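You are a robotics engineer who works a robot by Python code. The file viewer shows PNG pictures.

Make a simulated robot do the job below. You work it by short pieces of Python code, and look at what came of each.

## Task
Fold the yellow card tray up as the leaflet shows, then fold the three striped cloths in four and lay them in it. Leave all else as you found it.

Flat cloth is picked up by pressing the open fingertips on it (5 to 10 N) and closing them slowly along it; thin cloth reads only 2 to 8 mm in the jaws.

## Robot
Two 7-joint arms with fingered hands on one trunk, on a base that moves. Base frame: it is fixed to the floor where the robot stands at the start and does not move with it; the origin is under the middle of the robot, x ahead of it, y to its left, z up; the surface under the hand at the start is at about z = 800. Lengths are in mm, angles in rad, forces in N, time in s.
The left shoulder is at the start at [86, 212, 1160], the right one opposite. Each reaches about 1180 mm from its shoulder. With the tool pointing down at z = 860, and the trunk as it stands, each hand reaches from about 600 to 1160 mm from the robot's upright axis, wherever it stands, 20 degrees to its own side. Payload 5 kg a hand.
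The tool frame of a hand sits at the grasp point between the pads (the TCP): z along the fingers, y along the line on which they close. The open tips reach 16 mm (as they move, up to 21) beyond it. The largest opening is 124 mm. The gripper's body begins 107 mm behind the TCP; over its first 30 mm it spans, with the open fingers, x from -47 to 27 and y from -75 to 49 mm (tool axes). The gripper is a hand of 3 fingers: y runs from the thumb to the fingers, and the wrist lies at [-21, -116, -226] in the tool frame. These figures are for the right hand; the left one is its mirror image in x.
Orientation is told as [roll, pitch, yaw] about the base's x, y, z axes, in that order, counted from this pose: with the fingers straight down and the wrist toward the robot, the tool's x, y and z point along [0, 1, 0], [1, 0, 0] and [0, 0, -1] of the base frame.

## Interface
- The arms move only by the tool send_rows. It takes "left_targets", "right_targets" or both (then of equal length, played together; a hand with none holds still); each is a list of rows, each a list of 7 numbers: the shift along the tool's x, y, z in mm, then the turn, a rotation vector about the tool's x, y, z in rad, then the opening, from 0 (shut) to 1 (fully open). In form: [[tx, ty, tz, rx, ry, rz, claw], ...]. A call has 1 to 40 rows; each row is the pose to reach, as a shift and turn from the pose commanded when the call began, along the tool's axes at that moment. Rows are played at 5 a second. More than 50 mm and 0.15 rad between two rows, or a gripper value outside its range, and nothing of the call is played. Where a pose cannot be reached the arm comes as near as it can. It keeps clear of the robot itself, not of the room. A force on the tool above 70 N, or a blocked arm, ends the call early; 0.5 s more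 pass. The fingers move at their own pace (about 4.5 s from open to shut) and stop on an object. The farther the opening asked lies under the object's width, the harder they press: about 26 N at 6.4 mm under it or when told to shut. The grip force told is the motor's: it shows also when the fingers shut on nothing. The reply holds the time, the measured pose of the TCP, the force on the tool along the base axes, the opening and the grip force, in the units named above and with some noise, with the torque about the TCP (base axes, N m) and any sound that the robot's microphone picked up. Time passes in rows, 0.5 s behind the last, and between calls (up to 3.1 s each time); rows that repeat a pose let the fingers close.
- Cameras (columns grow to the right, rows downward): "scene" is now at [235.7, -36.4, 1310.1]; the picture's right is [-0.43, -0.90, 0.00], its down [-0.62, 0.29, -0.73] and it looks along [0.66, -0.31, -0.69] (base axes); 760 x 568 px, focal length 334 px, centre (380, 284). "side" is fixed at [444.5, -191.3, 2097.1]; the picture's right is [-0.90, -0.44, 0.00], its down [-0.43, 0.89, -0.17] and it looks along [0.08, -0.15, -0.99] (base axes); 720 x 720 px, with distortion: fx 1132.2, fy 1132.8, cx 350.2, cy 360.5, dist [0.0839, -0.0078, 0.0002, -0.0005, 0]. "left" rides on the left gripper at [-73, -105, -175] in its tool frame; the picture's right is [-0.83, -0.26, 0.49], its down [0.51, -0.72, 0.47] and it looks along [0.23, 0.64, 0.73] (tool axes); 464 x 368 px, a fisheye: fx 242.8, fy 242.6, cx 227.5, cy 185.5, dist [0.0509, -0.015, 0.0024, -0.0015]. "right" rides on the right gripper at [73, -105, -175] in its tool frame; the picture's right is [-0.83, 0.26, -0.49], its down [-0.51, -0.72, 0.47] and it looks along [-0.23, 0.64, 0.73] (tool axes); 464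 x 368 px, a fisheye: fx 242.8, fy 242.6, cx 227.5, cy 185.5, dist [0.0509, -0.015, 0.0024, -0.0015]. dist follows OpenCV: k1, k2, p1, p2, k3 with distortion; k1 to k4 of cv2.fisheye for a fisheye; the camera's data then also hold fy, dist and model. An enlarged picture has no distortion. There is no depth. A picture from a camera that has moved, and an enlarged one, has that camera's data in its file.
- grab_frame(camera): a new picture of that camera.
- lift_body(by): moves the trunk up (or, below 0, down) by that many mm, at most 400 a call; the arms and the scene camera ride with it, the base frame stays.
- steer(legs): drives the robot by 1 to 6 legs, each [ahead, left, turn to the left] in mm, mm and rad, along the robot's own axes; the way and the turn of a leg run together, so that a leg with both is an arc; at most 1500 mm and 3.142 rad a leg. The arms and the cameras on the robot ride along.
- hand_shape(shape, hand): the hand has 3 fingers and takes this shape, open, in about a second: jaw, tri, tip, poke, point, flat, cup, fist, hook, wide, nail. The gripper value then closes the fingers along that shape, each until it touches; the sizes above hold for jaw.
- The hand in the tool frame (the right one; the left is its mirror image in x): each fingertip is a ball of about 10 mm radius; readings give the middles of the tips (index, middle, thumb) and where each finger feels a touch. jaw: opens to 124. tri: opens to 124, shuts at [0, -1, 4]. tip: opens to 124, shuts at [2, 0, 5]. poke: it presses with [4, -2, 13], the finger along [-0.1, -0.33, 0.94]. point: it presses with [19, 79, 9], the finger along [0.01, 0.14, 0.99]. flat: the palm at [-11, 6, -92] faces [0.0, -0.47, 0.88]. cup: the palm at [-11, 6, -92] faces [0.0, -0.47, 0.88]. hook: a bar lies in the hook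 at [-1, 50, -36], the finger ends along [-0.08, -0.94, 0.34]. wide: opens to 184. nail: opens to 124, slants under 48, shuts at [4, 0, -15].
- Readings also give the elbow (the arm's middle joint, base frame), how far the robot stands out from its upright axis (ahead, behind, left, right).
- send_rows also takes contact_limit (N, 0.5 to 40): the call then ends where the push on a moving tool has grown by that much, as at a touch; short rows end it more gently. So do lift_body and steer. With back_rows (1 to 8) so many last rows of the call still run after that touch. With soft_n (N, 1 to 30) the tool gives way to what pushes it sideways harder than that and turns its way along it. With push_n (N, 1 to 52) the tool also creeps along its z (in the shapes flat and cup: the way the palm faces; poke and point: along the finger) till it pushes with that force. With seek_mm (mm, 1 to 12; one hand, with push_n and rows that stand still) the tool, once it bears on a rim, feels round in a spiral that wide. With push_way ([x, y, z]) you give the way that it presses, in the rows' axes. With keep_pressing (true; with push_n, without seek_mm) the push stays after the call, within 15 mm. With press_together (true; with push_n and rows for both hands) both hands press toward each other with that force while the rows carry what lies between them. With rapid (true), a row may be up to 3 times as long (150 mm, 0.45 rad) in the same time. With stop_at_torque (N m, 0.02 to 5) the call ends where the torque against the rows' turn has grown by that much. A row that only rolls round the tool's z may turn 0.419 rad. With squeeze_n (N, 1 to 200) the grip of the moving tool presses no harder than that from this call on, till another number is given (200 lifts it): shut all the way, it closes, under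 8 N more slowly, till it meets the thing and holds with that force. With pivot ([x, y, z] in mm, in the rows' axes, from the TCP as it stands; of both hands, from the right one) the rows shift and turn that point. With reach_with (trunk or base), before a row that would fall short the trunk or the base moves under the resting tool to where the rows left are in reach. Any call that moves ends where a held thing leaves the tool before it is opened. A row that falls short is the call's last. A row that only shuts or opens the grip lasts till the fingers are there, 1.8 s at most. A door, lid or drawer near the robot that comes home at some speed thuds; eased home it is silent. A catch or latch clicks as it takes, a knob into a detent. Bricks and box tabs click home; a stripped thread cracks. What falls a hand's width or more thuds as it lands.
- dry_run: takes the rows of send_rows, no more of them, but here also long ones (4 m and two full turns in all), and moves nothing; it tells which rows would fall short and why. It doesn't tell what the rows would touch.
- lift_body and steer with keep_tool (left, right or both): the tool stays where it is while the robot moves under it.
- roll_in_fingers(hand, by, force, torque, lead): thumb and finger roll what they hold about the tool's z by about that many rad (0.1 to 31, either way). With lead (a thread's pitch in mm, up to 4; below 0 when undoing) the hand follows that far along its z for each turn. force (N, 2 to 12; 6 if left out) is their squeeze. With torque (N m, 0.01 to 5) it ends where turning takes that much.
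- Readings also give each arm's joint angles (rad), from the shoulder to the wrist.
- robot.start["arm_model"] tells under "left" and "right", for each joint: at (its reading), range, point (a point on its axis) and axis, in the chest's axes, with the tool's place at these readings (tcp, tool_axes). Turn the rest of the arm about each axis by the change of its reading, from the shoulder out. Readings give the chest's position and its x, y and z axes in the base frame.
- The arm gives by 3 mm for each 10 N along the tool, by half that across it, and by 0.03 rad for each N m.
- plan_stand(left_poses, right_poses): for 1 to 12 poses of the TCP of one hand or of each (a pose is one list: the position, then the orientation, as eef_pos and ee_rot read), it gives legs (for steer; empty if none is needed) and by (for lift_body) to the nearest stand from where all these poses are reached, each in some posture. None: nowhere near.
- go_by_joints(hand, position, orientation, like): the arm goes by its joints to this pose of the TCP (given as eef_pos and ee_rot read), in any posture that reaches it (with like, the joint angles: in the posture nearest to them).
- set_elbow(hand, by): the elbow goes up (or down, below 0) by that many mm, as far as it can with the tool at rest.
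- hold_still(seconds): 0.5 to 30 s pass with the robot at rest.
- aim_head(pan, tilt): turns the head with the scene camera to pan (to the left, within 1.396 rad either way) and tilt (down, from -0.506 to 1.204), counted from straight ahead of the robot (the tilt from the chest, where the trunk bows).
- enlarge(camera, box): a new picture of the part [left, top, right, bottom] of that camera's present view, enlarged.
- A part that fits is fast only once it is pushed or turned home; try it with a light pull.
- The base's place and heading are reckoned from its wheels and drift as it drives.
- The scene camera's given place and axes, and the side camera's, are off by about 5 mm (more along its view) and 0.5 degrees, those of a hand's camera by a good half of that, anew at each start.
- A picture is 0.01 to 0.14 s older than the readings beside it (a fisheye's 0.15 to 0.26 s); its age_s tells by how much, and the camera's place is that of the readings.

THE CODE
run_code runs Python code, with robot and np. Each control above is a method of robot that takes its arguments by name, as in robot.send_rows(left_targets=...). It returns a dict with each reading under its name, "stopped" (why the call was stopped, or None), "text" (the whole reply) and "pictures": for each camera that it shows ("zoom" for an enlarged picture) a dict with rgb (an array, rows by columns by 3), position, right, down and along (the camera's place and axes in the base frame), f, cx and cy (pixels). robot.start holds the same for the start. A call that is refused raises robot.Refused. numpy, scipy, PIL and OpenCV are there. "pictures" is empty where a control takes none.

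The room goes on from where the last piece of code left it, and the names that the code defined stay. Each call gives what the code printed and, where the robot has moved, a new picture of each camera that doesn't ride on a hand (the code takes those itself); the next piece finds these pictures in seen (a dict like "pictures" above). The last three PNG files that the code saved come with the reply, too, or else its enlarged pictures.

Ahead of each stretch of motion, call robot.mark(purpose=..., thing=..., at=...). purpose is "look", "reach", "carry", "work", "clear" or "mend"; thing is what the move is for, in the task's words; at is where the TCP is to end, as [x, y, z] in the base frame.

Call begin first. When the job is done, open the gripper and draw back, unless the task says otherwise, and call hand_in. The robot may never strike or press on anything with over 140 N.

Request:
begin()

```text
The code runs in /workdir/runs/start0.
t: 0.0
left_eef_pos: [828.3, -96.1, 959.2]
left_ee_rot: [0.002, 0.005, -0.002]
left_ft_force: [0.0, 0.0, 0.0]
left_wrist_torque: [0.0, 0.0, 0.0]
left_width: 123.8
left_finger_force: 0.1
left_shape: jaw
left_fingertips: [[-9.1, 71.0, 3.5], [16.1, 72.1, 4.6], [0.3, -71.7, 1.8]]
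left_joint angles: [1.777, 0.23, -1.035, 1.607, 0.604, -1.712, 1.021]
left_elbow: [535.0, 291.1, 1010.9]
right_eef_pos: [384.5, -582.1, 951.4]
right_ee_rot: [0.0, 0.004, -0.002]
right_ft_force: [0.0, 0.0, 0.0]
right_wrist_torque: [0.0, 0.0, 0.0]
right_width: 123.8
right_finger_force: 0.0
right_shape: jaw
right_fingertips: [[8.8, 71.3, 4.2], [-16.4, 72.1, 5.0], [0.2, -72.4, 2.3]]
right_joint angles: [1.009, 2.447, -1.101, 2.325, -0.801, 0.15, 2.726]
right_elbow: [-48.2, -542.9, 1480.0]
trunk travel left (down, up): [-353.0, 210.0]
robot x, y, heading: [-0.8, -1.2, 0.0]
stands out: [920.0, 280.0, 380.0, 690.0]
chest position: [69.0, 0.0, 1170.7]
chest axes: [[0.8443, 0.0, -0.5359], [-0.0001, 1.0, 0.0], [0.5359, 0.0, 0.8443]]
head pan, tilt: [-0.442, 0.754]
at 0 s; pictures: scene, side
```

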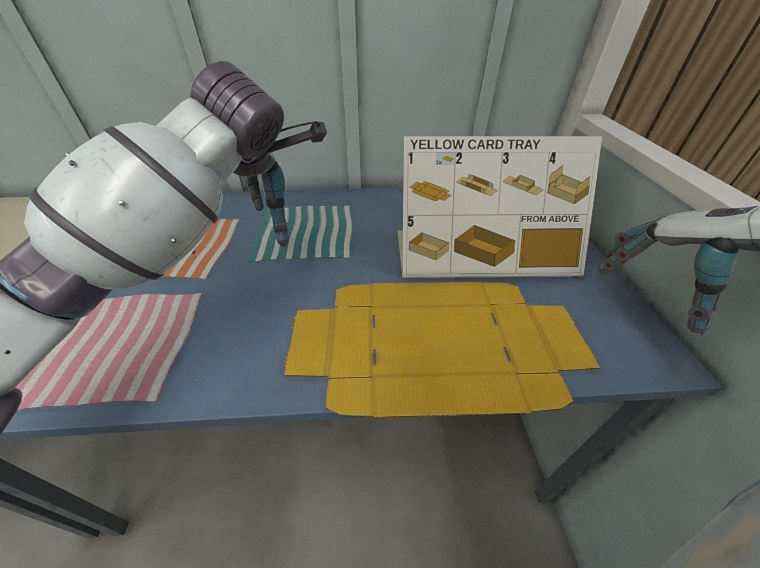

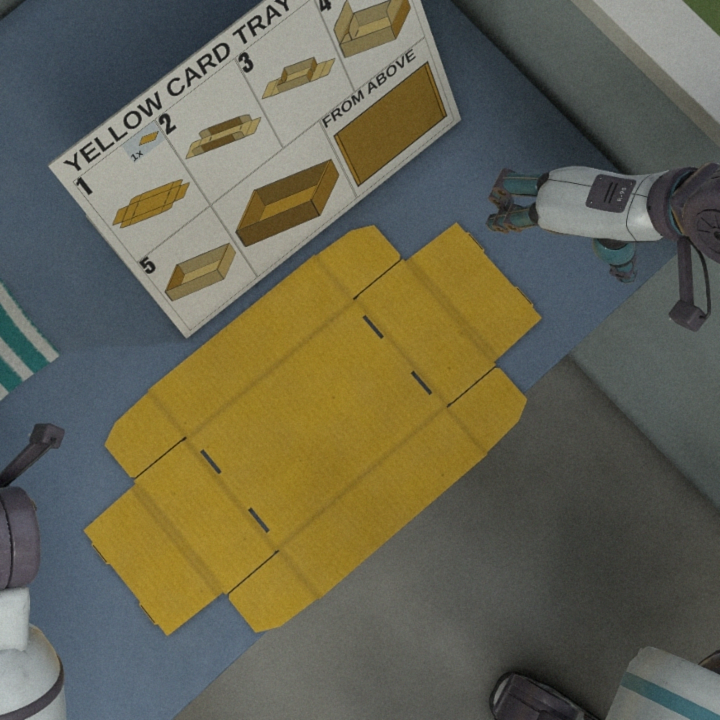

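```python
import numpy as np, cv2, json
from PIL import Image
print({k:(v if k not in('pictures',) else list(v.keys())) for k,v in robot.start.items()})
def sv(p,name): Image.fromarray(p['rgb']).save(name)
r=robot.enlarge(camera='scene',box=[400,130,605,285]); sv(r['pictures']['zoom'],'a.png'); print(r['pictures']['zoom']['rgb'].shape)
r=robot.enlarge(camera='side',box=[30,0,480,345]); sv(r['pictures']['zoom'],'b.png')
print({k:v for k,v in r['pictures']['zoom'].items() if k!='rgb'})
```

```text
{'stopped': None, 'text': 't: 0.0\nleft_eef_pos: [828.3, -96.1, 959.2]\nleft_ee_rot: [0.002, 0.005, -0.002]\nleft_ft_force: [0.0, 0.0, 0.0]\nleft_wrist_torque: [0.0, 0.0, 0.0]\nleft_width: 123.8\nleft_finger_force: 0.1\nleft_shape: jaw\nleft_fingertips: [[-9.1, 71.0, 3.5], [16.1, 72.1, 4.6], [0.3, -71.7, 1.8]]\nleft_joint angles: [1.777, 0.23, -1.035, 1.607, 0.604, -1.712, 1.021]\nleft_elbow: [535.0, 291.1, 1010.9]\nright_eef_pos: [384.5, -582.1, 951.4]\nright_ee_rot: [0.0, 0.004, -0.002]\nright_ft_force: [0.0, 0.0, 0.0]\nright_wrist_torque: [0.0, 0.0, 0.0]\nright_width: 123.8\nright_finger_force: 0.0\nright_shape: jaw\nright_fingertips: [[8.8, 71.3, 4.2], [-16.4, 72.1, 5.0], [0.2, -72.4, 2.3]]\nright_joint angles: [1.009, 2.447, -1.101, 2.325, -0.801, 0.15, 2.726]\nright_elbow: [-48.2, -542.9, 1480.0]\ntrunk travel left (down, up): [-353.0, 210.0]\nrobot x, y, heading: [-0.8, -1.2, 0.0]\nstands out: [920.0, 280.0, 380.0, 690.0]\nchest position: [69.0, 0.0, 1170.7]\nchest axes: [[0.8443, 0.0, -0.5359], [-0.0001, 1.0, 0.0], [0.5359, 0.0, 0.8443]]\nhead pan, tilt: [-0.442, 0.754]', 't': 0.0, 'left_eef_pos': [828.3, -96.1, 959.2], 'left_ee_rot': [0.002, 0.005, -0.002], 'left_ft_force': [0.0, 0.0, 0.0], 'left_wrist_torque': [0.0, 0.0, 0.0], 'left_width': 123.8, 'left_finger_force':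 0.1, 'left_shape': 'jaw', 'left_fingertips': [[-9.1, 71.0, 3.5], [16.1, 72.1, 4.6], [0.3, -71.7, 1.8]], 'left_joint angles': [1.777, 0.23, -1.035, 1.607, 0.604, -1.712, 1.021], 'left_elbow': [535.0, 291.1, 1010.9], 'right_eef_pos': [384.5, -582.1, 951.4], 'right_ee_rot': [0.0, 0.004, -0.002], 'right_ft_force': [0.0, 0.0, 0.0], 'right_wrist_torque': [0.0, 0.0, 0.0], 'right_width': 123.8, 'right_finger_force': 0.0, 'right_shape': 'jaw', 'right_fingertips': [[8.8, 71.3, 4.2], [-16.4, 72.1, 5.0], [0.2, -72.4, 2.3]], 'right_joint angles': [1.009, 2.447, -1.101, 2.325, -0.801, 0.15, 2.726], 'right_elbow': [-48.2, -542.9, 1480.0], 'trunk travel left (down, up)': [-353.0, 210.0], 'robot x, y, heading': [-0.8, -1.2, 0.0], 'stands out': [920.0, 280.0, 380.0, 690.0], 'chest position': [69.0, 0.0, 1170.7], 'chest axes': [[0.8443, 0.0, -0.5359], [-0.0001, 1.0, 0.0], [0.5359, 0.0, 0.8443]], 'head pan, tilt': [-0.442, 0.754], 'pictures': ['scene', 'right', 'left', 'side'], 'arm_model': {'left': {'at': [1.77762, 0.23038, -1.03533, 1.60745, 0.60388, -1.71269, 1.02049], 'range': [[-1.15192, 2.96706], [-0.40143, 2.56563], [-2.56563, 2.56563], [0.03491, 2.51327], [-2.86234, 2.86234], [-2.00713, 2.00713], [-3.00197, 3.00197]], 'point': [[20.0, 127.9, 0.0], [20.0, 211.7, 0.0], [156.7, 244.5, 28.7], [479.0, 290.9, 115.0], [520.7, 178.6, 198.1], [536.5, -75.2, 357.8], [587.9, -75.1, 338.2]], 'axis': [[0.0, -1.0, 0.0], [-0.2053, 0.0, 0.9787], [-0.9528, -0.2283, -0.1999], [0.2906, -0.4968, -0.8178], [-0.0525, 0.8451, -0.532], [-0.3033, -0.5211, -0.7978], [-0.9345, -0.0012, 0.3561]], 'slides': [False, False, False, False, False, False, False], 'tcp': [754.5, -96.2, 228.4], 'tool_axes': [[-0.0004, 1.0, 0.0025], [0.8467, -0.001, 0.532], [0.532, 0.0023, -0.8467]]}, 'right': {'at': [1.0088, 2.44643,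 -1.10218, 2.32443, -0.80163, 0.14923, 2.72551], 'range': [[-1.15192, 2.96706], [-0.40143, 2.56563], [-2.56563, 2.56563], [0.03491, 2.51327], [-2.86234, 2.86234], [-2.00713, 2.00713], [-3.00197, 3.00197]], 'point': [[20.0, -128.0, 0.0], [20.0, -211.7, 0.0], [-73.3, -303.7, 58.7], [-264.9, -542.8, 198.5], [-126.6, -585.0, 179.6], [165.5, -603.4, 112.5], [216.9, -603.4, 93.0]], 'axis': [[0.0, -1.0, 0.0], [-0.5328, 0.0, -0.8462], [-0.6498, -0.6406, 0.4092], [0.2305, 0.3469, 0.9091], [0.9728, -0.0612, -0.2233], [0.1446, 0.9137, 0.3797], [0.9351, -0.0007, -0.3544]], 'slides': [False, False, False, False, False, False, False], 'tcp': [383.8, -582.1, -16.4], 'tool_axes': [[0.0015, 1.0, 0.0018], [0.8458, -0.0022, 0.5335], [0.5335, 0.0008, -0.8458]]}}}
(568, 760, 3)
{'position': array([ 444.5, -191.3, 2097.1]), 'right': array([-0.8987, -0.4386,  0.    ]), 'down': array([-0.4321,  0.8854, -0.1711]), 'along': array([ 0.0751, -0.1538, -0.9852]), 'f': 1821.0, 'cx': 511.3, 'cy': 591.4, 'age_s': 0.038}
at 0 s; pictures: a.png, b.png
```

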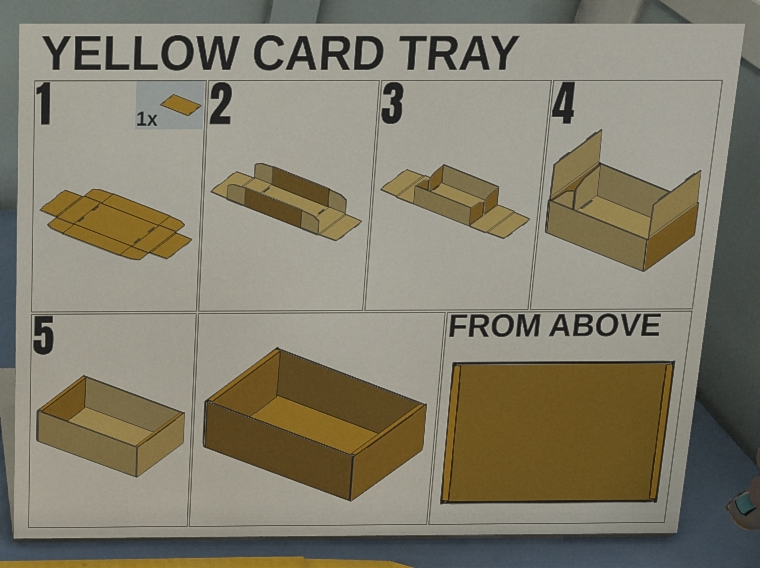

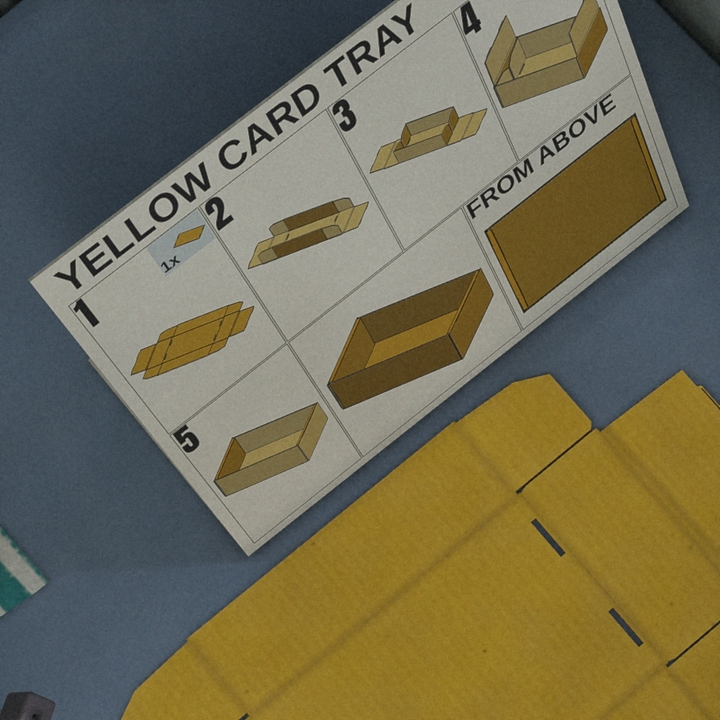

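```python
r=robot.enlarge(camera='scene',box=[452,150,600,220]); sv(r['pictures']['zoom'],'a.png')
r=robot.enlarge(camera='side',box=[60,400,340,680]); sv(r['pictures']['zoom'],'b.png'); Z1=r['pictures']['zoom']
r=robot.enlarge(camera='side',box=[290,190,570,470]); sv(r['pictures']['zoom'],'c.png'); Z2=r['pictures']['zoom']
print({k:v for k,v in robot.start['pictures']['side'].items() if k!='rgb'})
print({k:v for k,v in robot.start['pictures']['left'].items() if k!='rgb'})
```

```text
{'position': array([ 444.5, -191.3, 2097.1]), 'right': array([-0.8987, -0.4386,  0.    ]), 'down': array([-0.4321,  0.8854, -0.1711]), 'along': array([ 0.0751, -0.1538, -0.9852]), 'f': 1132.2, 'cx': 350.2, 'cy': 360.5, 'fy': 1132.8, 'dist': array([ 0.0839, -0.0078,  0.0002, -0.0005,  0.    ]), 'model': 'radial', 'age_s': 0.038}
{'position': array([ 725.5, -170.2, 1134.8]), 'right': array([-0.2639, -0.8286, -0.4937]), 'down': array([-0.7231,  0.5087, -0.4673]), 'along': array([ 0.6384,  0.2337, -0.7335]), 'f': 242.8, 'cx': 227.5, 'cy': 185.5, 'fy': 242.6, 'dist': array([ 0.0509, -0.015 ,  0.0024, -0.0015]), 'model': 'fisheye', 'age_s': 0.191}
at 0 s; pictures: a.png, b.png, c.png
```

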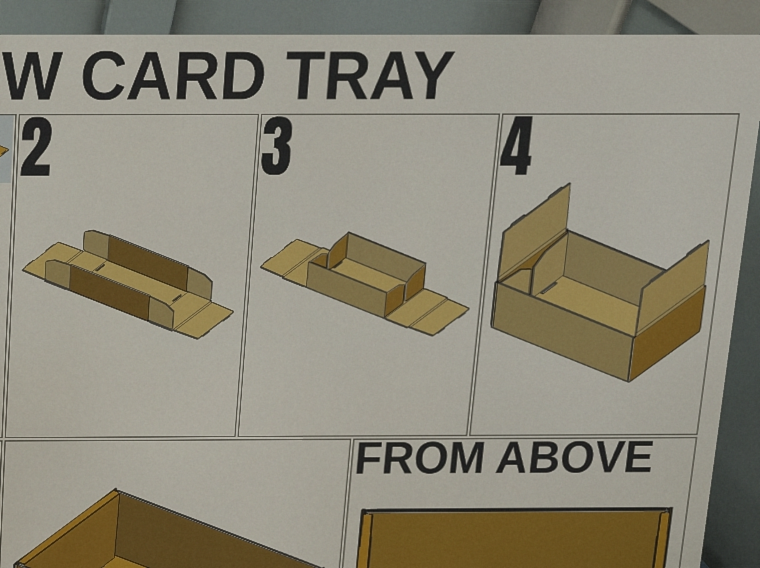

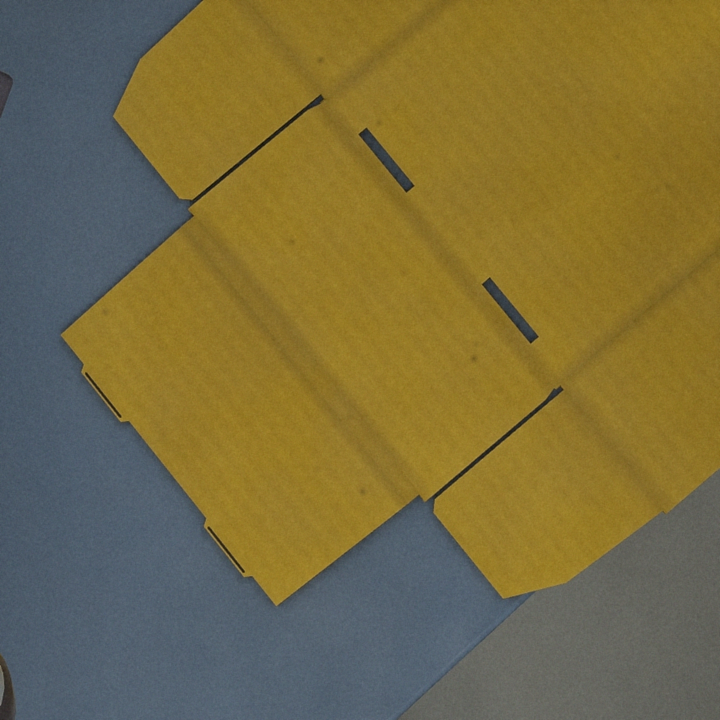

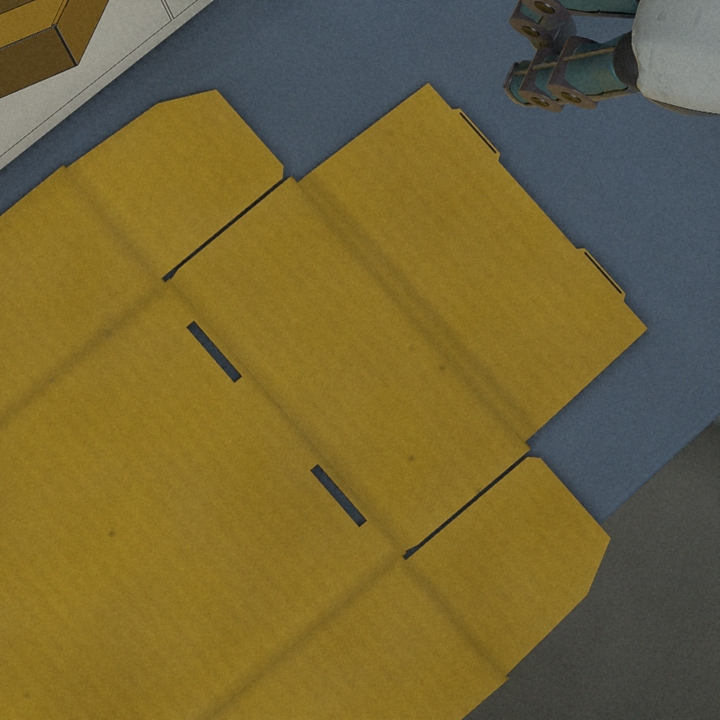

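```python
def ray(p,uv):
    uv=np.array(uv,float).reshape(-1,2)
    K=np.array([[p['f'],0,p['cx']],[0,p.get('fy',p['f']),p['cy']],[0,0,1]])
    m=p.get('model')
    if m=='fisheye': n=cv2.fisheye.undistortPoints(uv[:,None,:],K,np.array(p['dist'],float))[:,0]
    elif m=='radial': n=cv2.undistortPoints(uv[:,None,:],K,np.array(p['dist'],float))[:,0]
    else: n=(uv-[p['cx'],p['cy']])/p['f']
    d=n[:,:1]*p['right']+n[:,1:]*p['down']+p['along']
    return d/np.linalg.norm(d,axis=1,keepdims=True)
def hit(p,uv,z):
    d=ray(p,uv); t=(z-p['position'][2])/d[:,2]
    return p['position']+d*t[:,None]
def proj(p,X):
    X=np.array(X,float).reshape(-1,3)-p['position']
    c=np.stack([X@p['right'],X@p['down'],X@p['along']],1)
    m=p.get('model'); fy=p.get('fy',p['f'])
    if m=='fisheye':
        r=np.hypot(c[:,0],c[:,1])+1e-9; th=np.arctan2(r,c[:,2]); k=p['dist']
        td=th*(1+k[0]*th**2+k[1]*th**4+k[2]*th**6+k[3]*th**8)
        x=c[:,0]/r*td; y=c[:,1]/r*td
    else:
        x=c[:,0]/c[:,2]; y=c[:,1]/c[:,2]
        if m=='radial':
            k=p['dist']; r2=x*x+y*y; s=1+k[0]*r2+k[1]*r2**2+k[4]*r2**3
            x,y=x*s+2*k[2]*x*y+k[3]*(r2+2*x*x), y*s+k[2]*(r2+2*y*y)+2*k[3]*x*y
    return np.stack([x*p['f']+p['cx'],y*fy+p['cy']],1)
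def tri(*obs):
    A=np.zeros((3,3));b=np.zeros(3);L=[]
    for p,uv in obs:
        d=ray(p,uv)[0];M=np.eye(3)-np.outer(d,d);A+=M;b+=M@p['position'];L.append((M,p['position']))
    X=np.linalg.solve(A,b)
    return X,[round(float(np.linalg.norm(M@(X-o))),1) for M,o in L]
np.set_printoptions(precision=1,suppress=True,linewidth=150)
S0=robot.start['pictures']
r=robot.enlarge(camera='scene',box=[275,270,445,430]); sv(r['pictures']['zoom'],'a.png'); Y1=r['pictures']['zoom']
r=robot.enlarge(camera='scene',box=[440,270,610,430]); sv(r['pictures']['zoom'],'b.png'); Y2=r['pictures']['zoom']
im=np.hstack([S0['left']['rgb'],S0['right']['rgb']]); Image.fromarray(cv2.resize(im,None,fx=1.6,fy=1.6,interpolation=cv2.INTER_CUBIC)).save('c.png')
```

```text
at 0 s; pictures: a.png, b.png, c.png
```

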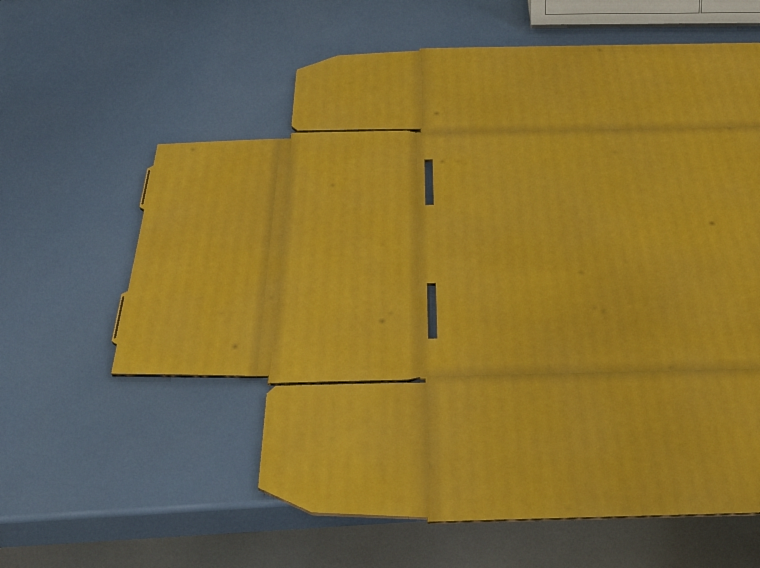

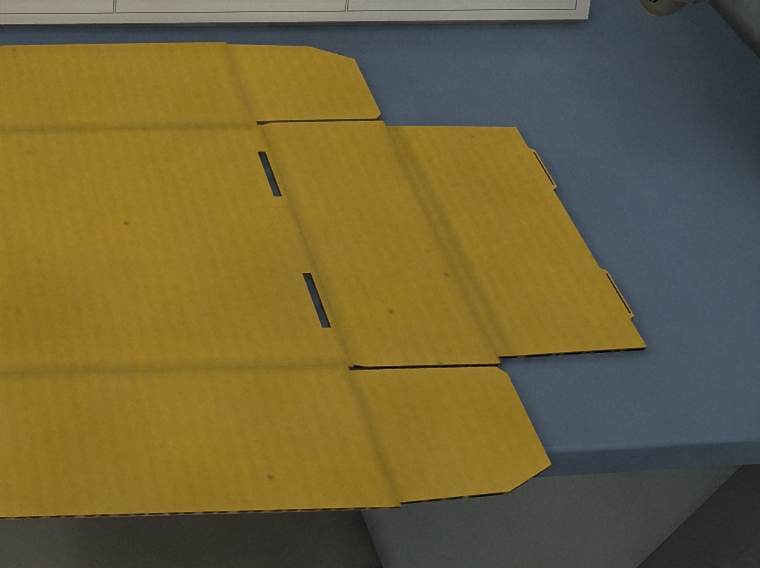

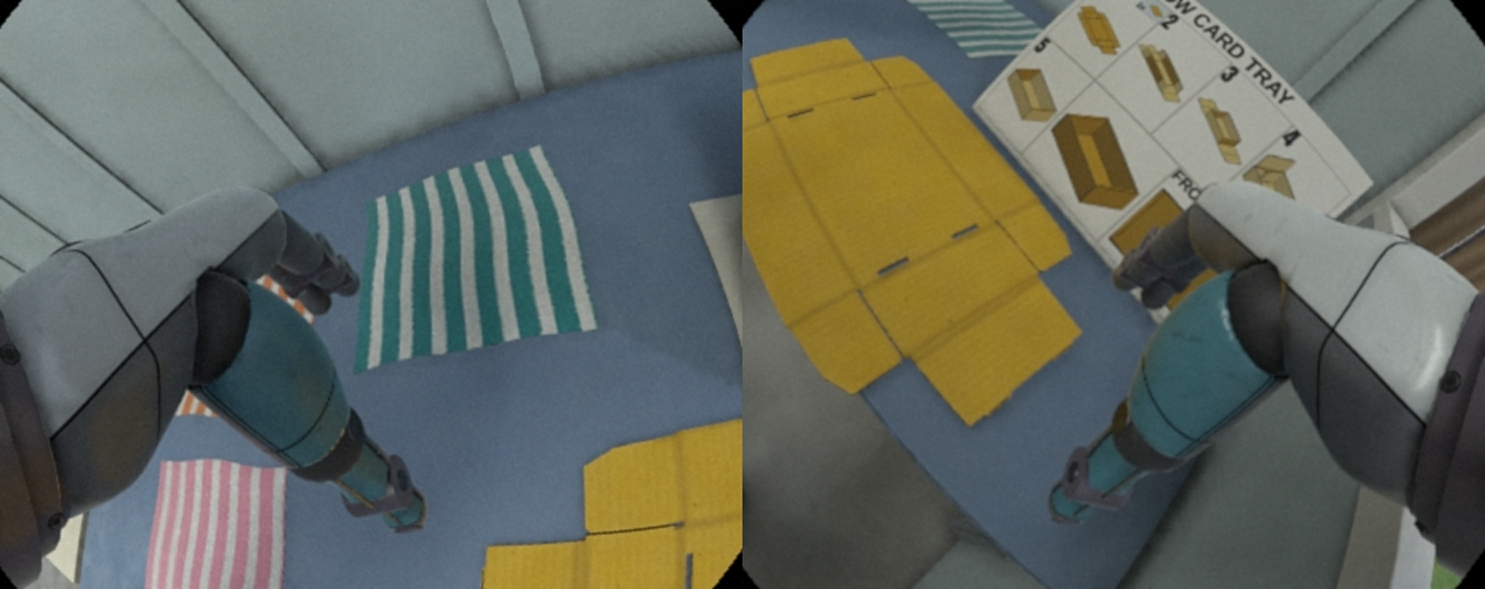

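```python
pairs={
'L inner far':((Y1,(157,144)),(Z1,(61,335))),
'L inner near':((Y1,(111.5,373.5)),(Z1,(277,605))),
'L floor far':((Y1,(420,130)),(Z1,(322,97))),
'L floor near':((Y1,(425,380)),(Z1,(561,388))),
'L outer far':((Y1,(291,133)),(Z1,(189,209))),
'L outer near':((Y1,(268,382)),(Z1,(425,501))),
'L ear far tip':((Y1,(297,69)),(Z1,(114,117))),
'L ear near tip':((Y1,(259,488)),(Z1,(503,598))),
'L near wall top':((Y1,(427,520)),(Z1,(667,513))),
'R inner far':((Y2,(517,127)),(Z2,(429,83))),
'R inner near':((Y2,(646,347)),(Z2,(647,328))),
'R floor far':((Y2,(257,123)),(Z2,(164,280))),
'R floor near':((Y2,(349,368)),(Z2,(405,557))),
'R outer far':((Y2,(383,121)),(Z2,(292,177))),
'R outer near':((Y2,(500,363)),(Z2,(531,451))),
'R ear far tip':((Y2,(355,59)),(Z2,(217,90))),
'R ear near tip':((Y2,(551,464)),(Z2,(610,539))),
'R near wall top':((Y2,(400,506)),(Z2,(508,681))),
'R far wall top':((Y2,(226,42)),(Z2,(65,165))),
}
PT={}
for k,o in pairs.items():
    X,e=tri(*o);PT[k]=X;print(k,X,e)
```

```text
L inner far [730.  -84.1 795.3] [3.5, 3.5]
L inner near [590.6 -23.6 796. ] [3.1, 3.1]
L floor far [ 676.4 -228.1  792.6] [3.4, 3.4]
L floor near [ 522.5 -160.9  793.6] [2.7, 2.7]
L outer far [ 705.8 -157.8  793.9] [3.3, 3.3]
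L outer near [553.6 -91.2 795.2] [2.9, 2.9]
L ear far tip [ 754.9 -179.4  794.6] [3.3, 3.3]
L ear near tip [504.4 -69.5 794.4] [2.6, 2.6]
L near wall top [ 457.1 -132.8  795. ] [3.2, 3.2]
R inner far [ 506.  -600.2  788.5] [3.3, 3.3]
R inner near [ 366.8 -539.3  788. ] [3.0, 3.0]
R floor far [ 575.3 -461.2  789. ] [3.4, 3.4]
R floor near [ 421.3 -394.1  789.4] [3.2, 3.2]
R outer far [ 543.9 -531.1  788.9] [3.7, 3.7]
R outer near [ 390.8 -463.2  790.6] [3.1, 3.1]
R ear far tip [ 593.  -553.3  789.2] [3.5, 3.5]
R ear near tip [ 341.4 -442.7  790.3] [2.6, 2.6]
R near wall top [ 355.9 -363.8  791.3] [2.7, 2.7]
R far wall top [ 640.6 -489.5  789.4] [4.0, 4.0]
at 0 s; pictures: none, as the robot has not moved
```

```python
C0=np.mean([PT[k] for k in ('L floor far','L floor near','R floor far','R floor near')],0)
dv=(PT['L inner far']+PT['L inner near']-PT['R inner far']-PT['R inner near'])[:2]; dv/=np.linalg.norm(dv)
TH=np.arctan2(-dv[0],dv[1]); print(C0,TH)
def Rz(a): return np.array([[np.cos(a),-np.sin(a),0],[np.sin(a),np.cos(a),0],[0,0,1]])
RT=Rz(TH); OT=np.array([C0[0],C0[1],0.])
def T2B(p): return np.array(p,float)@RT.T+OT
def B2T(p): return (np.array(p,float)-OT)@RT
for k in PT: print(k,B2T(PT[k]))
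def ortho(p,z,ur,vr,s=1.0,grid=50):
    us=np.arange(ur[1],ur[0],-1/s); vs=np.arange(vr[1],vr[0],-1/s)
    U,V=np.meshgrid(us,vs,indexing='ij')
    X=T2B(np.stack([U.ravel(),V.ravel(),np.full(U.size,z)],1))
    uv=proj(p,X).astype(np.float32)
    uv[((X-p['position'])@p['along'])<=0]=-10
    im=cv2.remap(p['rgb'],uv[:,0].reshape(U.shape),uv[:,1].reshape(U.shape),cv2.INTER_CUBIC)
    im=np.ascontiguousarray(im)
    if grid:
        o=im.copy()
        for u in range(int(np.ceil(ur[0]/grid))*grid,int(ur[1])+1,grid):
            y=int(round((ur[1]-u)*s)); cv2.line(o,(0,y),(o.shape[1],y),(255,255,255),1); cv2.putText(im,str(u),(2,y-2),0,0.4,(255,0,0),1); cv2.putText(o,str(u),(2,y-2),0,0.4,(255,0,0),1)
        for v in range(int(np.ceil(vr[0]/grid))*grid,int(vr[1])+1,grid):
            x=int(round((vr[1]-v)*s)); cv2.line(o,(x,0),(x,o.shape[0]),(255,255,255),1); cv2.putText(im,str(v),(x+2,12),0,0.4,(255,0,0),1); cv2.putText(o,str(v),(x+2,12),0,0.4,(255,0,0),1)
        im=cv2.addWeighted(im,0.75,o,0.25,0)
    return im
Image.fromarray(ortho(S0['scene'],793,(-300,700),(-550,950),0.9,100)).save('a.png')
Image.fromarray(ortho(S0['side'],793,(-300,500),(-500,500),1.1,50)).save('b.png')
Image.fromarray(ortho(S0['left'],793,(-300,700),(-550,950),0.9,100)).save('c.png')
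```

```text
[ 548.9 -311.1  791.1] -0.4094822786859241
L inner far [ 75.7 280.4 795.3]
L inner near [-76.2 280.4 796. ]
L floor far [ 83.9 126.9 792.6]
L floor near [-84.  127.3 793.6]
L outer far [ 82.9 203.1 793.9]
L outer near [-83.2 203.6 795.2]
L ear far tip [136.5 202.9 794.6]
L ear near tip [-137.   203.8  794.4]
L near wall top [-155.2  127.   795. ]
R inner far [  75.8 -282.3  788.5]
R inner near [ -76.2 -281.8  788. ]
R floor far [  84.  -127.2  789. ]
R floor near [ -83.9 -126.9  789.4]
R outer far [  83.  -203.8  788.9]
R outer near [ -84.5 -202.5  790.6]
R ear far tip [ 136.9 -204.6  789.2]
R ear near tip [-137.9 -203.3  790.3]
R near wall top [-156.1 -125.2  791.3]
R far wall top [ 155.2 -127.2  789.4]
at 0 s; pictures: a.png, b.png, c.png
```

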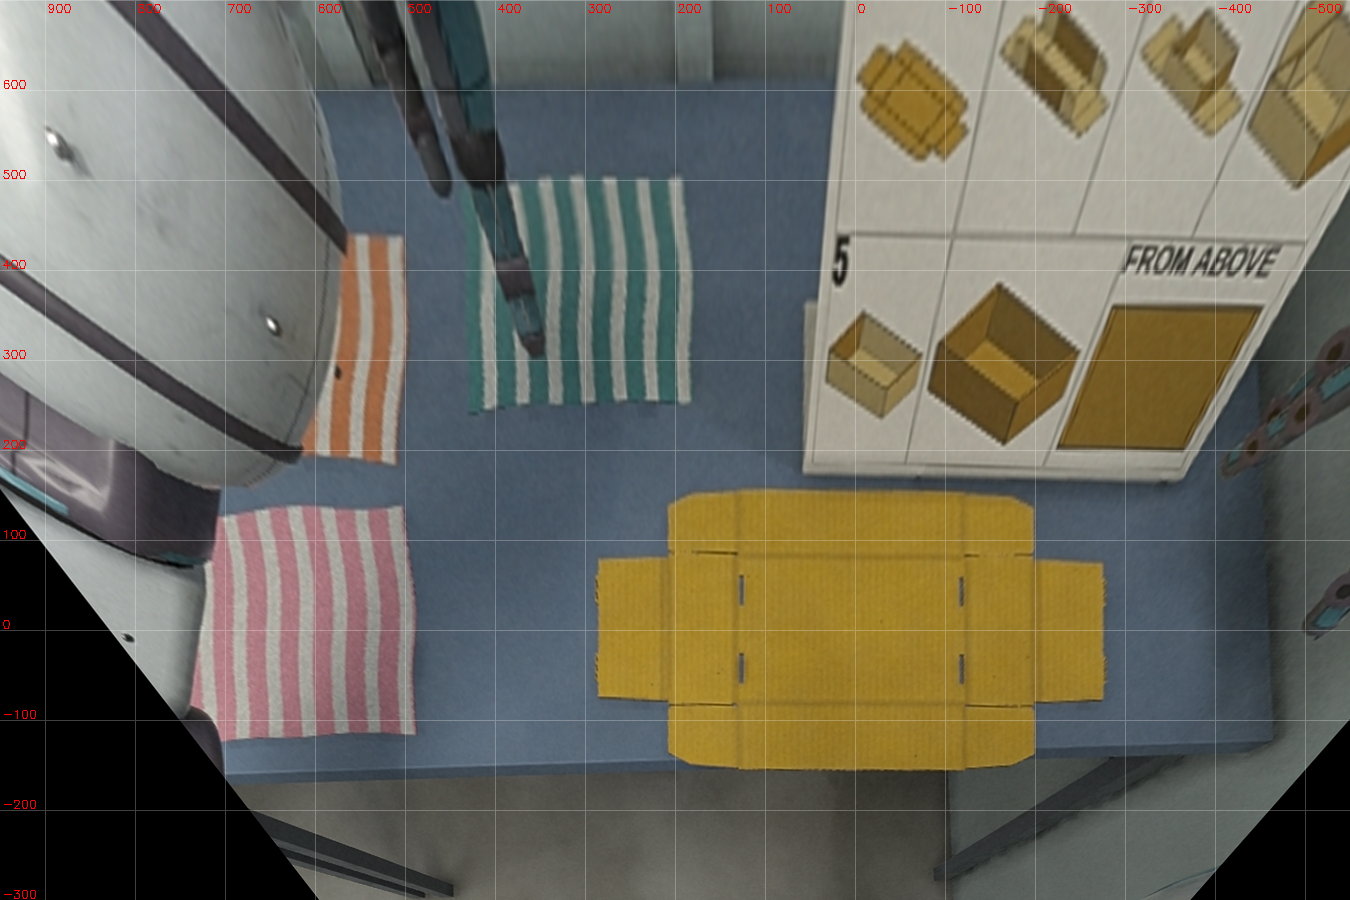

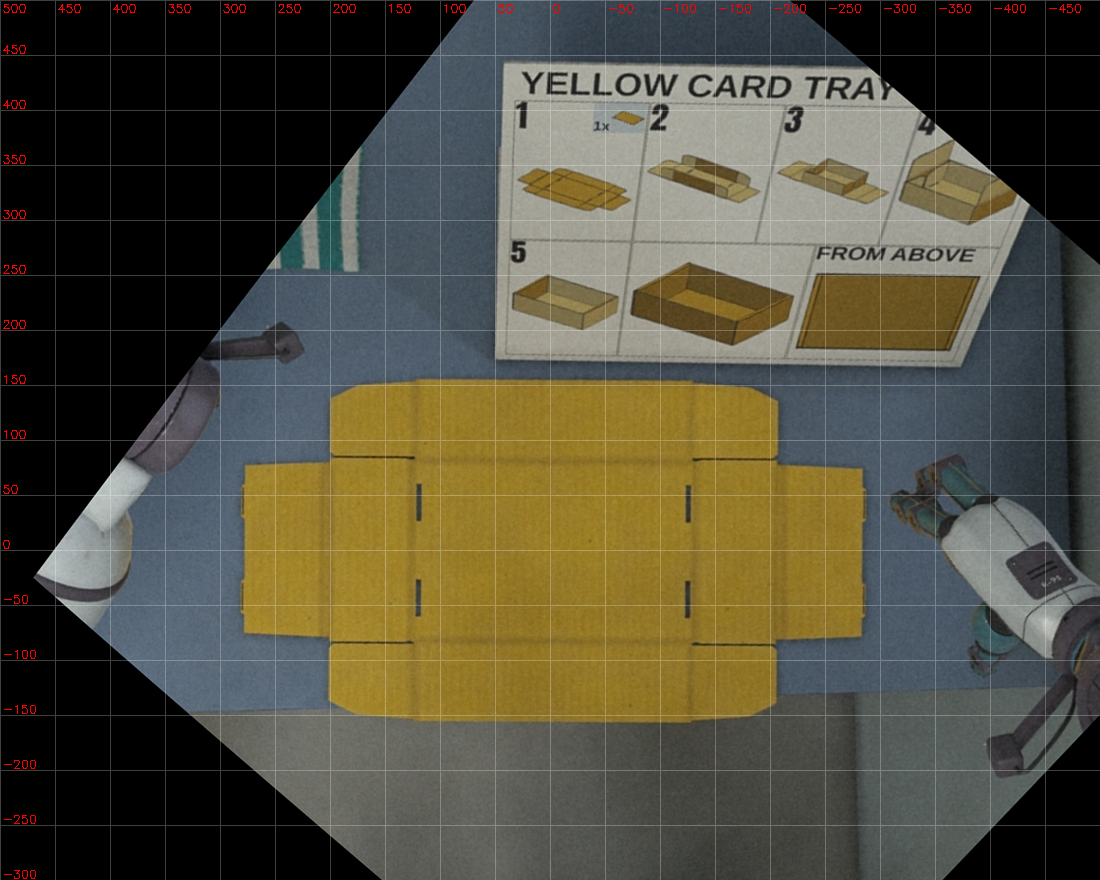

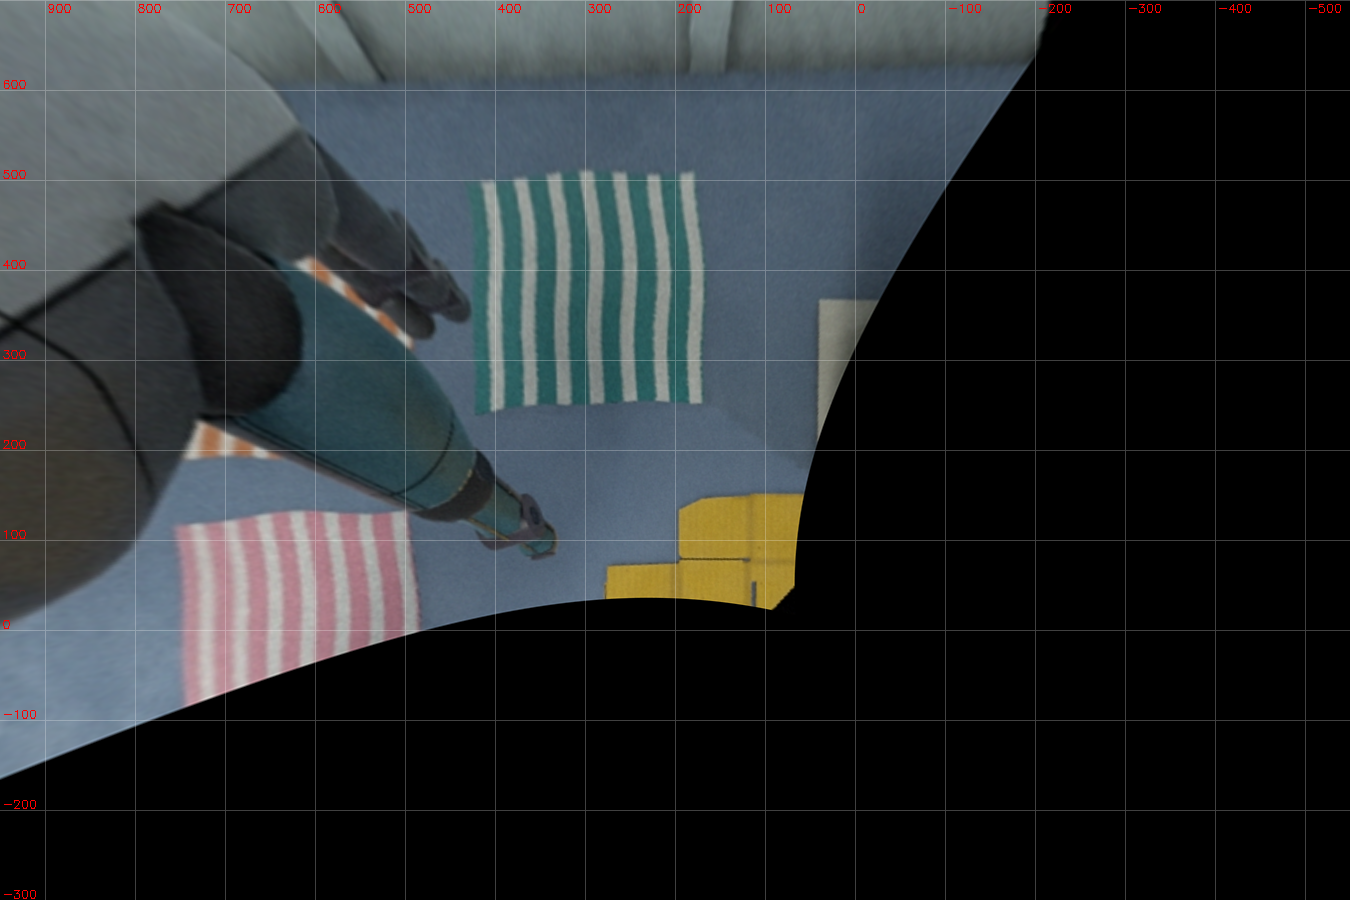

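```python
r=robot.enlarge(camera='scene',box=[590,195,760,345]); sv(r['pictures']['zoom'],'a.png')
r=robot.enlarge(camera='side',box=[470,140,660,300]); sv(r['pictures']['zoom'],'b.png')
r=robot.enlarge(camera='right',box=[0,15,290,300]); sv(r['pictures']['zoom'],'c.png'); ZR=r['pictures']['zoom']; print(ZR['rgb'].shape)
```

```text
(464, 464, 3)
at 0 s; pictures: a.png, b.png, c.png
```

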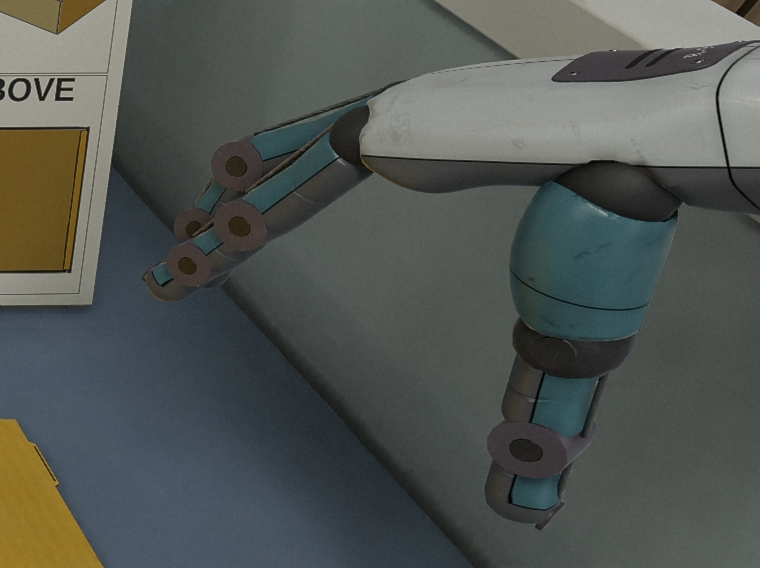

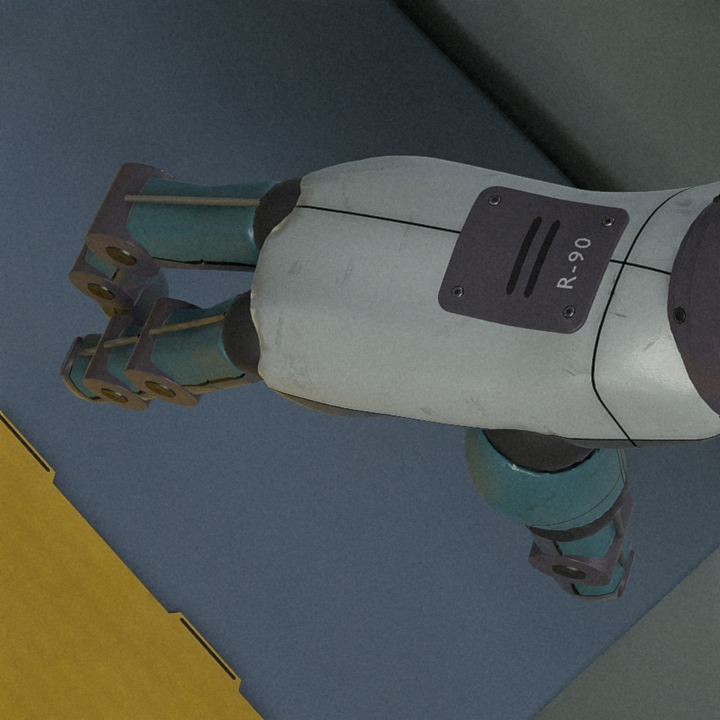

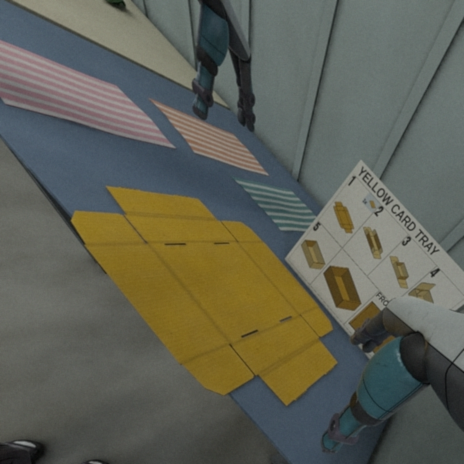

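```python
from scipy.spatial.transform import Rotation as Rot
R0=np.array([[0,1,0],[1,0,0],[0,0,-1.]]).T
def eul2R(e): return Rot.from_euler('xyz',e).as_matrix()@R0
def R2eul(R): return Rot.from_matrix(R@R0.T).as_euler('xyz')
ST=robot.start
def pose(h,st=None):
    st=st or ST
    return np.array(st[h+'_eef_pos'],float),eul2R(st[h+'_ee_rot'])
def tips(h,st=None):
    st=st or ST
    p,R=pose(h,st); return p+np.array(st[h+'_fingertips'])@R.T
def zoomat(cam,p,X,half):
    uv=proj(p,X)[0]; H,W=p['rgb'].shape[:2]
    hx=half*W/max(H,W); hy=half*H/max(H,W)
    x=np.clip(uv[0],hx,W-hx); y=np.clip(uv[1],hy,H-hy)
    return robot.enlarge(camera=cam,box=[x-hx,y-hy,x+hx,y+hy])['pictures']['zoom']
tr=tips('right'); tl=tips('left')
def mark(z,X,col=(255,0,0),r=3):
    im=z['rgb'].copy()
    for uv in proj(z,X): cv2.circle(im,tuple(int(round(a)) for a in uv),r,col,1)
    return im
A=zoomat('scene',S0['scene'],tr[2],30); B=zoomat('scene',S0['scene'],tr[0],30)
Image.fromarray(np.hstack([mark(A,tr),mark(B,tr)])).save('a.png')
A2=zoomat('right',S0['right'],tr[2],45); B2=zoomat('right',S0['right'],tr[0],45)
A3=zoomat('left',S0['left'],tl[2],45); B3=zoomat('left',S0['left'],tl[0],45)
Image.fromarray(np.vstack([np.hstack([mark(A2,tr),mark(B2,tr)]),np.hstack([mark(A3,tl),mark(B3,tl)])])).save('b.png')
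A4=zoomat('side',S0['side'],tr[2],40); B4=zoomat('side',S0['side'],tr[0],40)
Image.fromarray(np.hstack([mark(A4,tr),mark(B4,tr)])).save('c.png')
```

```text
at 0 s; pictures: a.png, b.png, c.png
```

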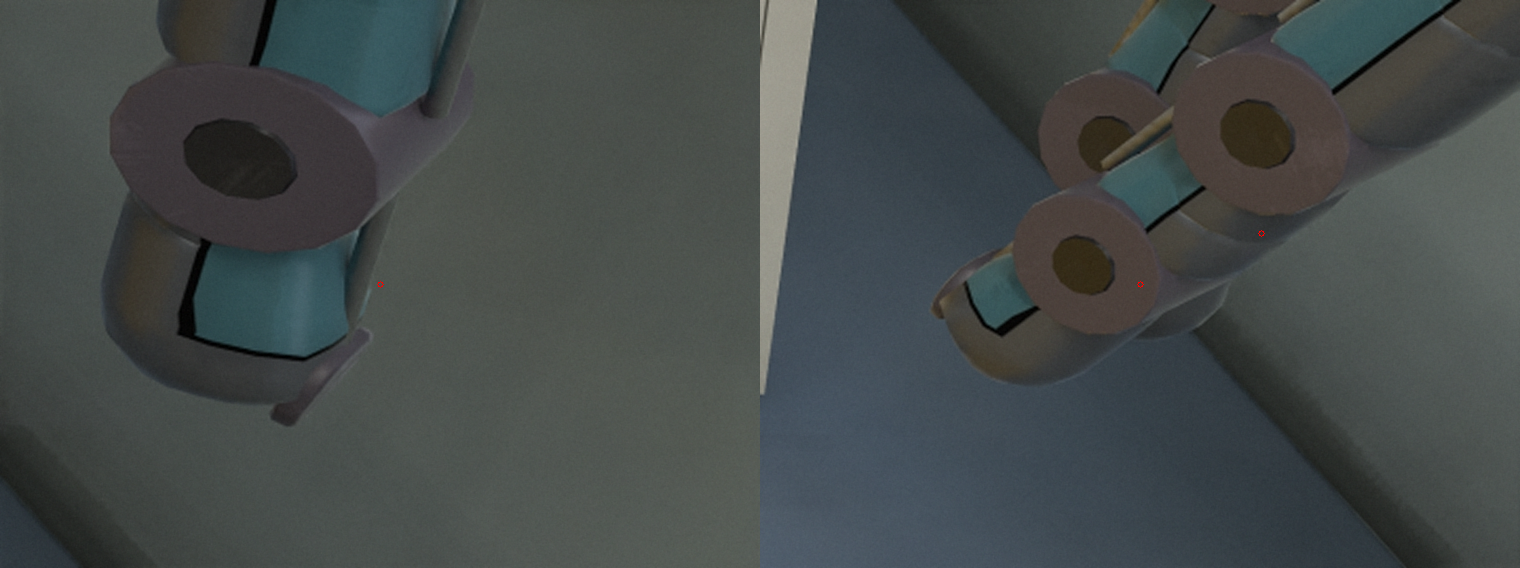

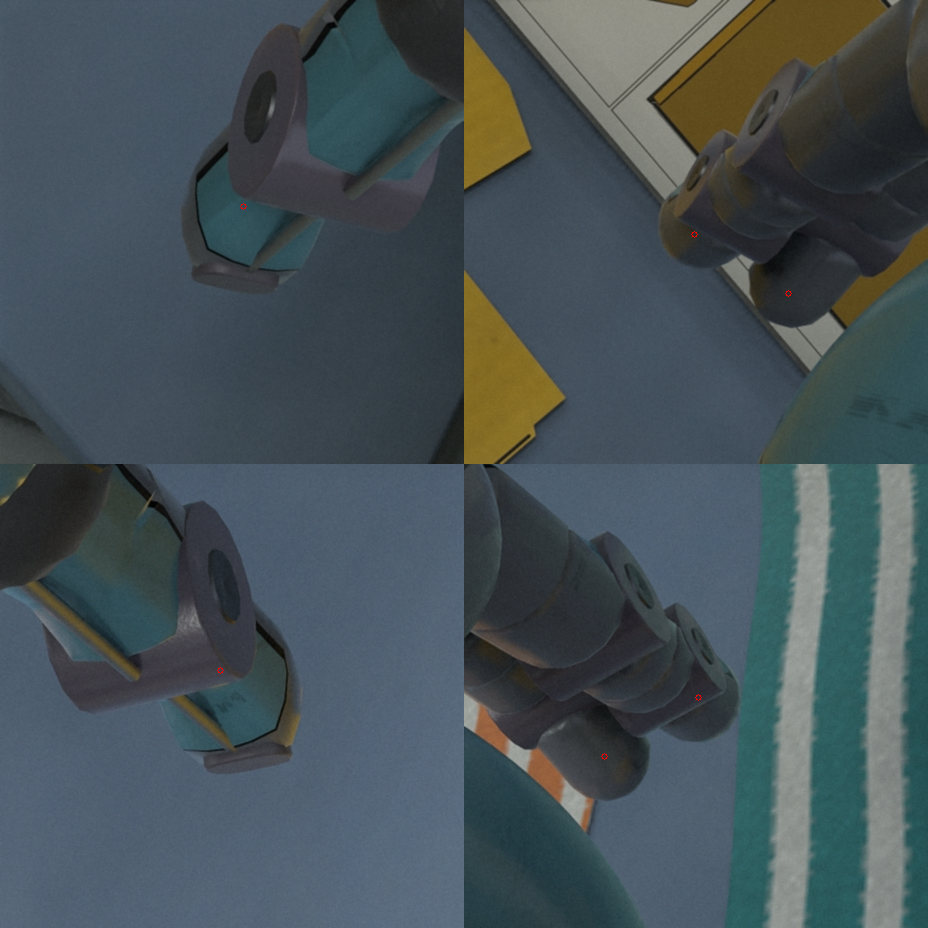

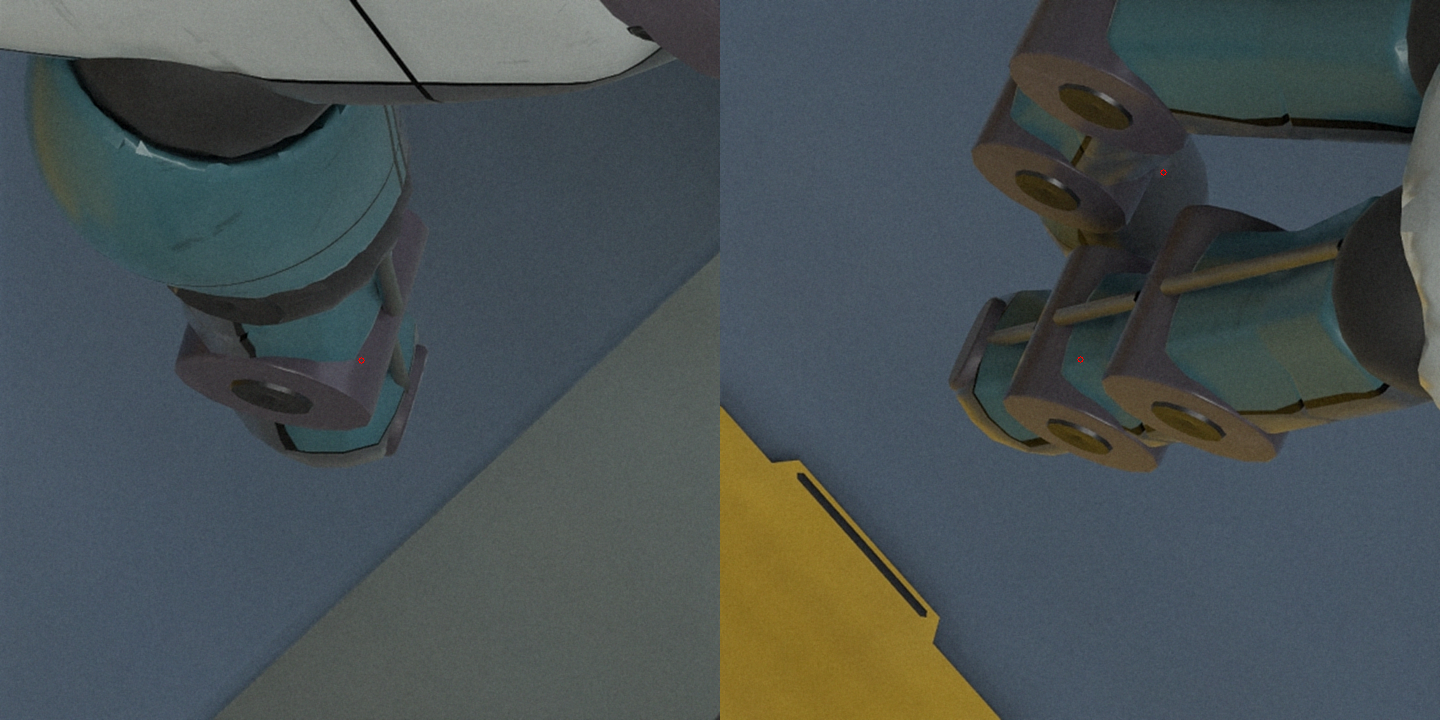

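```python
from scipy.optimize import least_squares
# features of the blank in its own frame
BL={'L inner far':(76,281.3),'L inner near':(-76,281.3),'L floor far':(84,127.1),'L floor near':(-84,127.1),'L outer far':(83.3,203.3),'L outer near':(-83.3,203.3),
'L ear far tip':(137,203.6),'L ear near tip':(-137,203.6),'L near wall top':(-155.5,126.5),
'R inner far':(76,-281.3),'R inner near':(-76,-281.3),'R floor far':(84,-127.1),'R floor near':(-84,-127.1),'R outer far':(83.3,-203.3),'R outer near':(-83.3,-203.3),
'R ear far tip':(137,-203.6),'R ear near tip':(-137,-203.6),'R near wall top':(-155.5,-126.5),'R far wall top':(155.5,-126.5)}
ZRa=robot.enlarge(camera='right',box=[60,110,240,290])['pictures']['zoom']
ZRb=robot.enlarge(camera='right',box=[0,15,150,165])['pictures']['zoom']
ZLa=robot.enlarge(camera='left',box=[295,250,413,368])['pictures']['zoom']
def up(im,s=2): return cv2.resize(im,None,fx=s,fy=s,interpolation=cv2.INTER_CUBIC)
sv({'rgb':up(ZRa['rgb'])},'a.png'); sv({'rgb':up(ZRb['rgb'])},'b.png'); sv({'rgb':up(ZLa['rgb'])},'c.png')
sc=S0['scene'];sd=S0['side']
print('wall foot',B2T(hit(sc,[(523,416),(545,480),(575,566)],0)))
print('table corner',B2T(hit(sc,[(722,388),(590,240),(0,433),(300,416)],800)))
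for a,b in [((404,137),(49,165)),((402,276),(186,338)),((584,275),(462,122))]:
    X,e=tri((sc,a),(sd,b));print('leaflet',B2T(X),e)
print('robot',B2T([0,0,0]), 'elbows',B2T(ST['left_elbow']),B2T(ST['right_elbow']),'tcp',B2T(ST['left_eef_pos']),B2T(ST['right_eef_pos']))
```

```text
wall foot [[ 200.9 -468.5    0. ]
 [ -31.  -466.3    0. ]
 [-264.2 -465.4    0. ]]
table corner [[-127.  -454.2  800. ]
 [ 294.1 -439.1  800. ]
 [-164.7  694.4  800. ]
 [-152.8  245.   800. ]]
leaflet [ 326.3   49.8 1053. ] [3.7, 3.7]
leaflet [173.8  54.1 796.3] [4.2, 4.2]
leaflet [ 165.  -367.8  794.2] [3.9, 3.9]
robot [-627.4   66.8    0. ] elbows [-252.5  546.9 1010.9] [-455.4 -450.4 1480. ] tcp [170.7 308.5 959.2] [ -42.9 -314.1  951.4]
at 0 s; pictures: a.png, b.png, c.png
```

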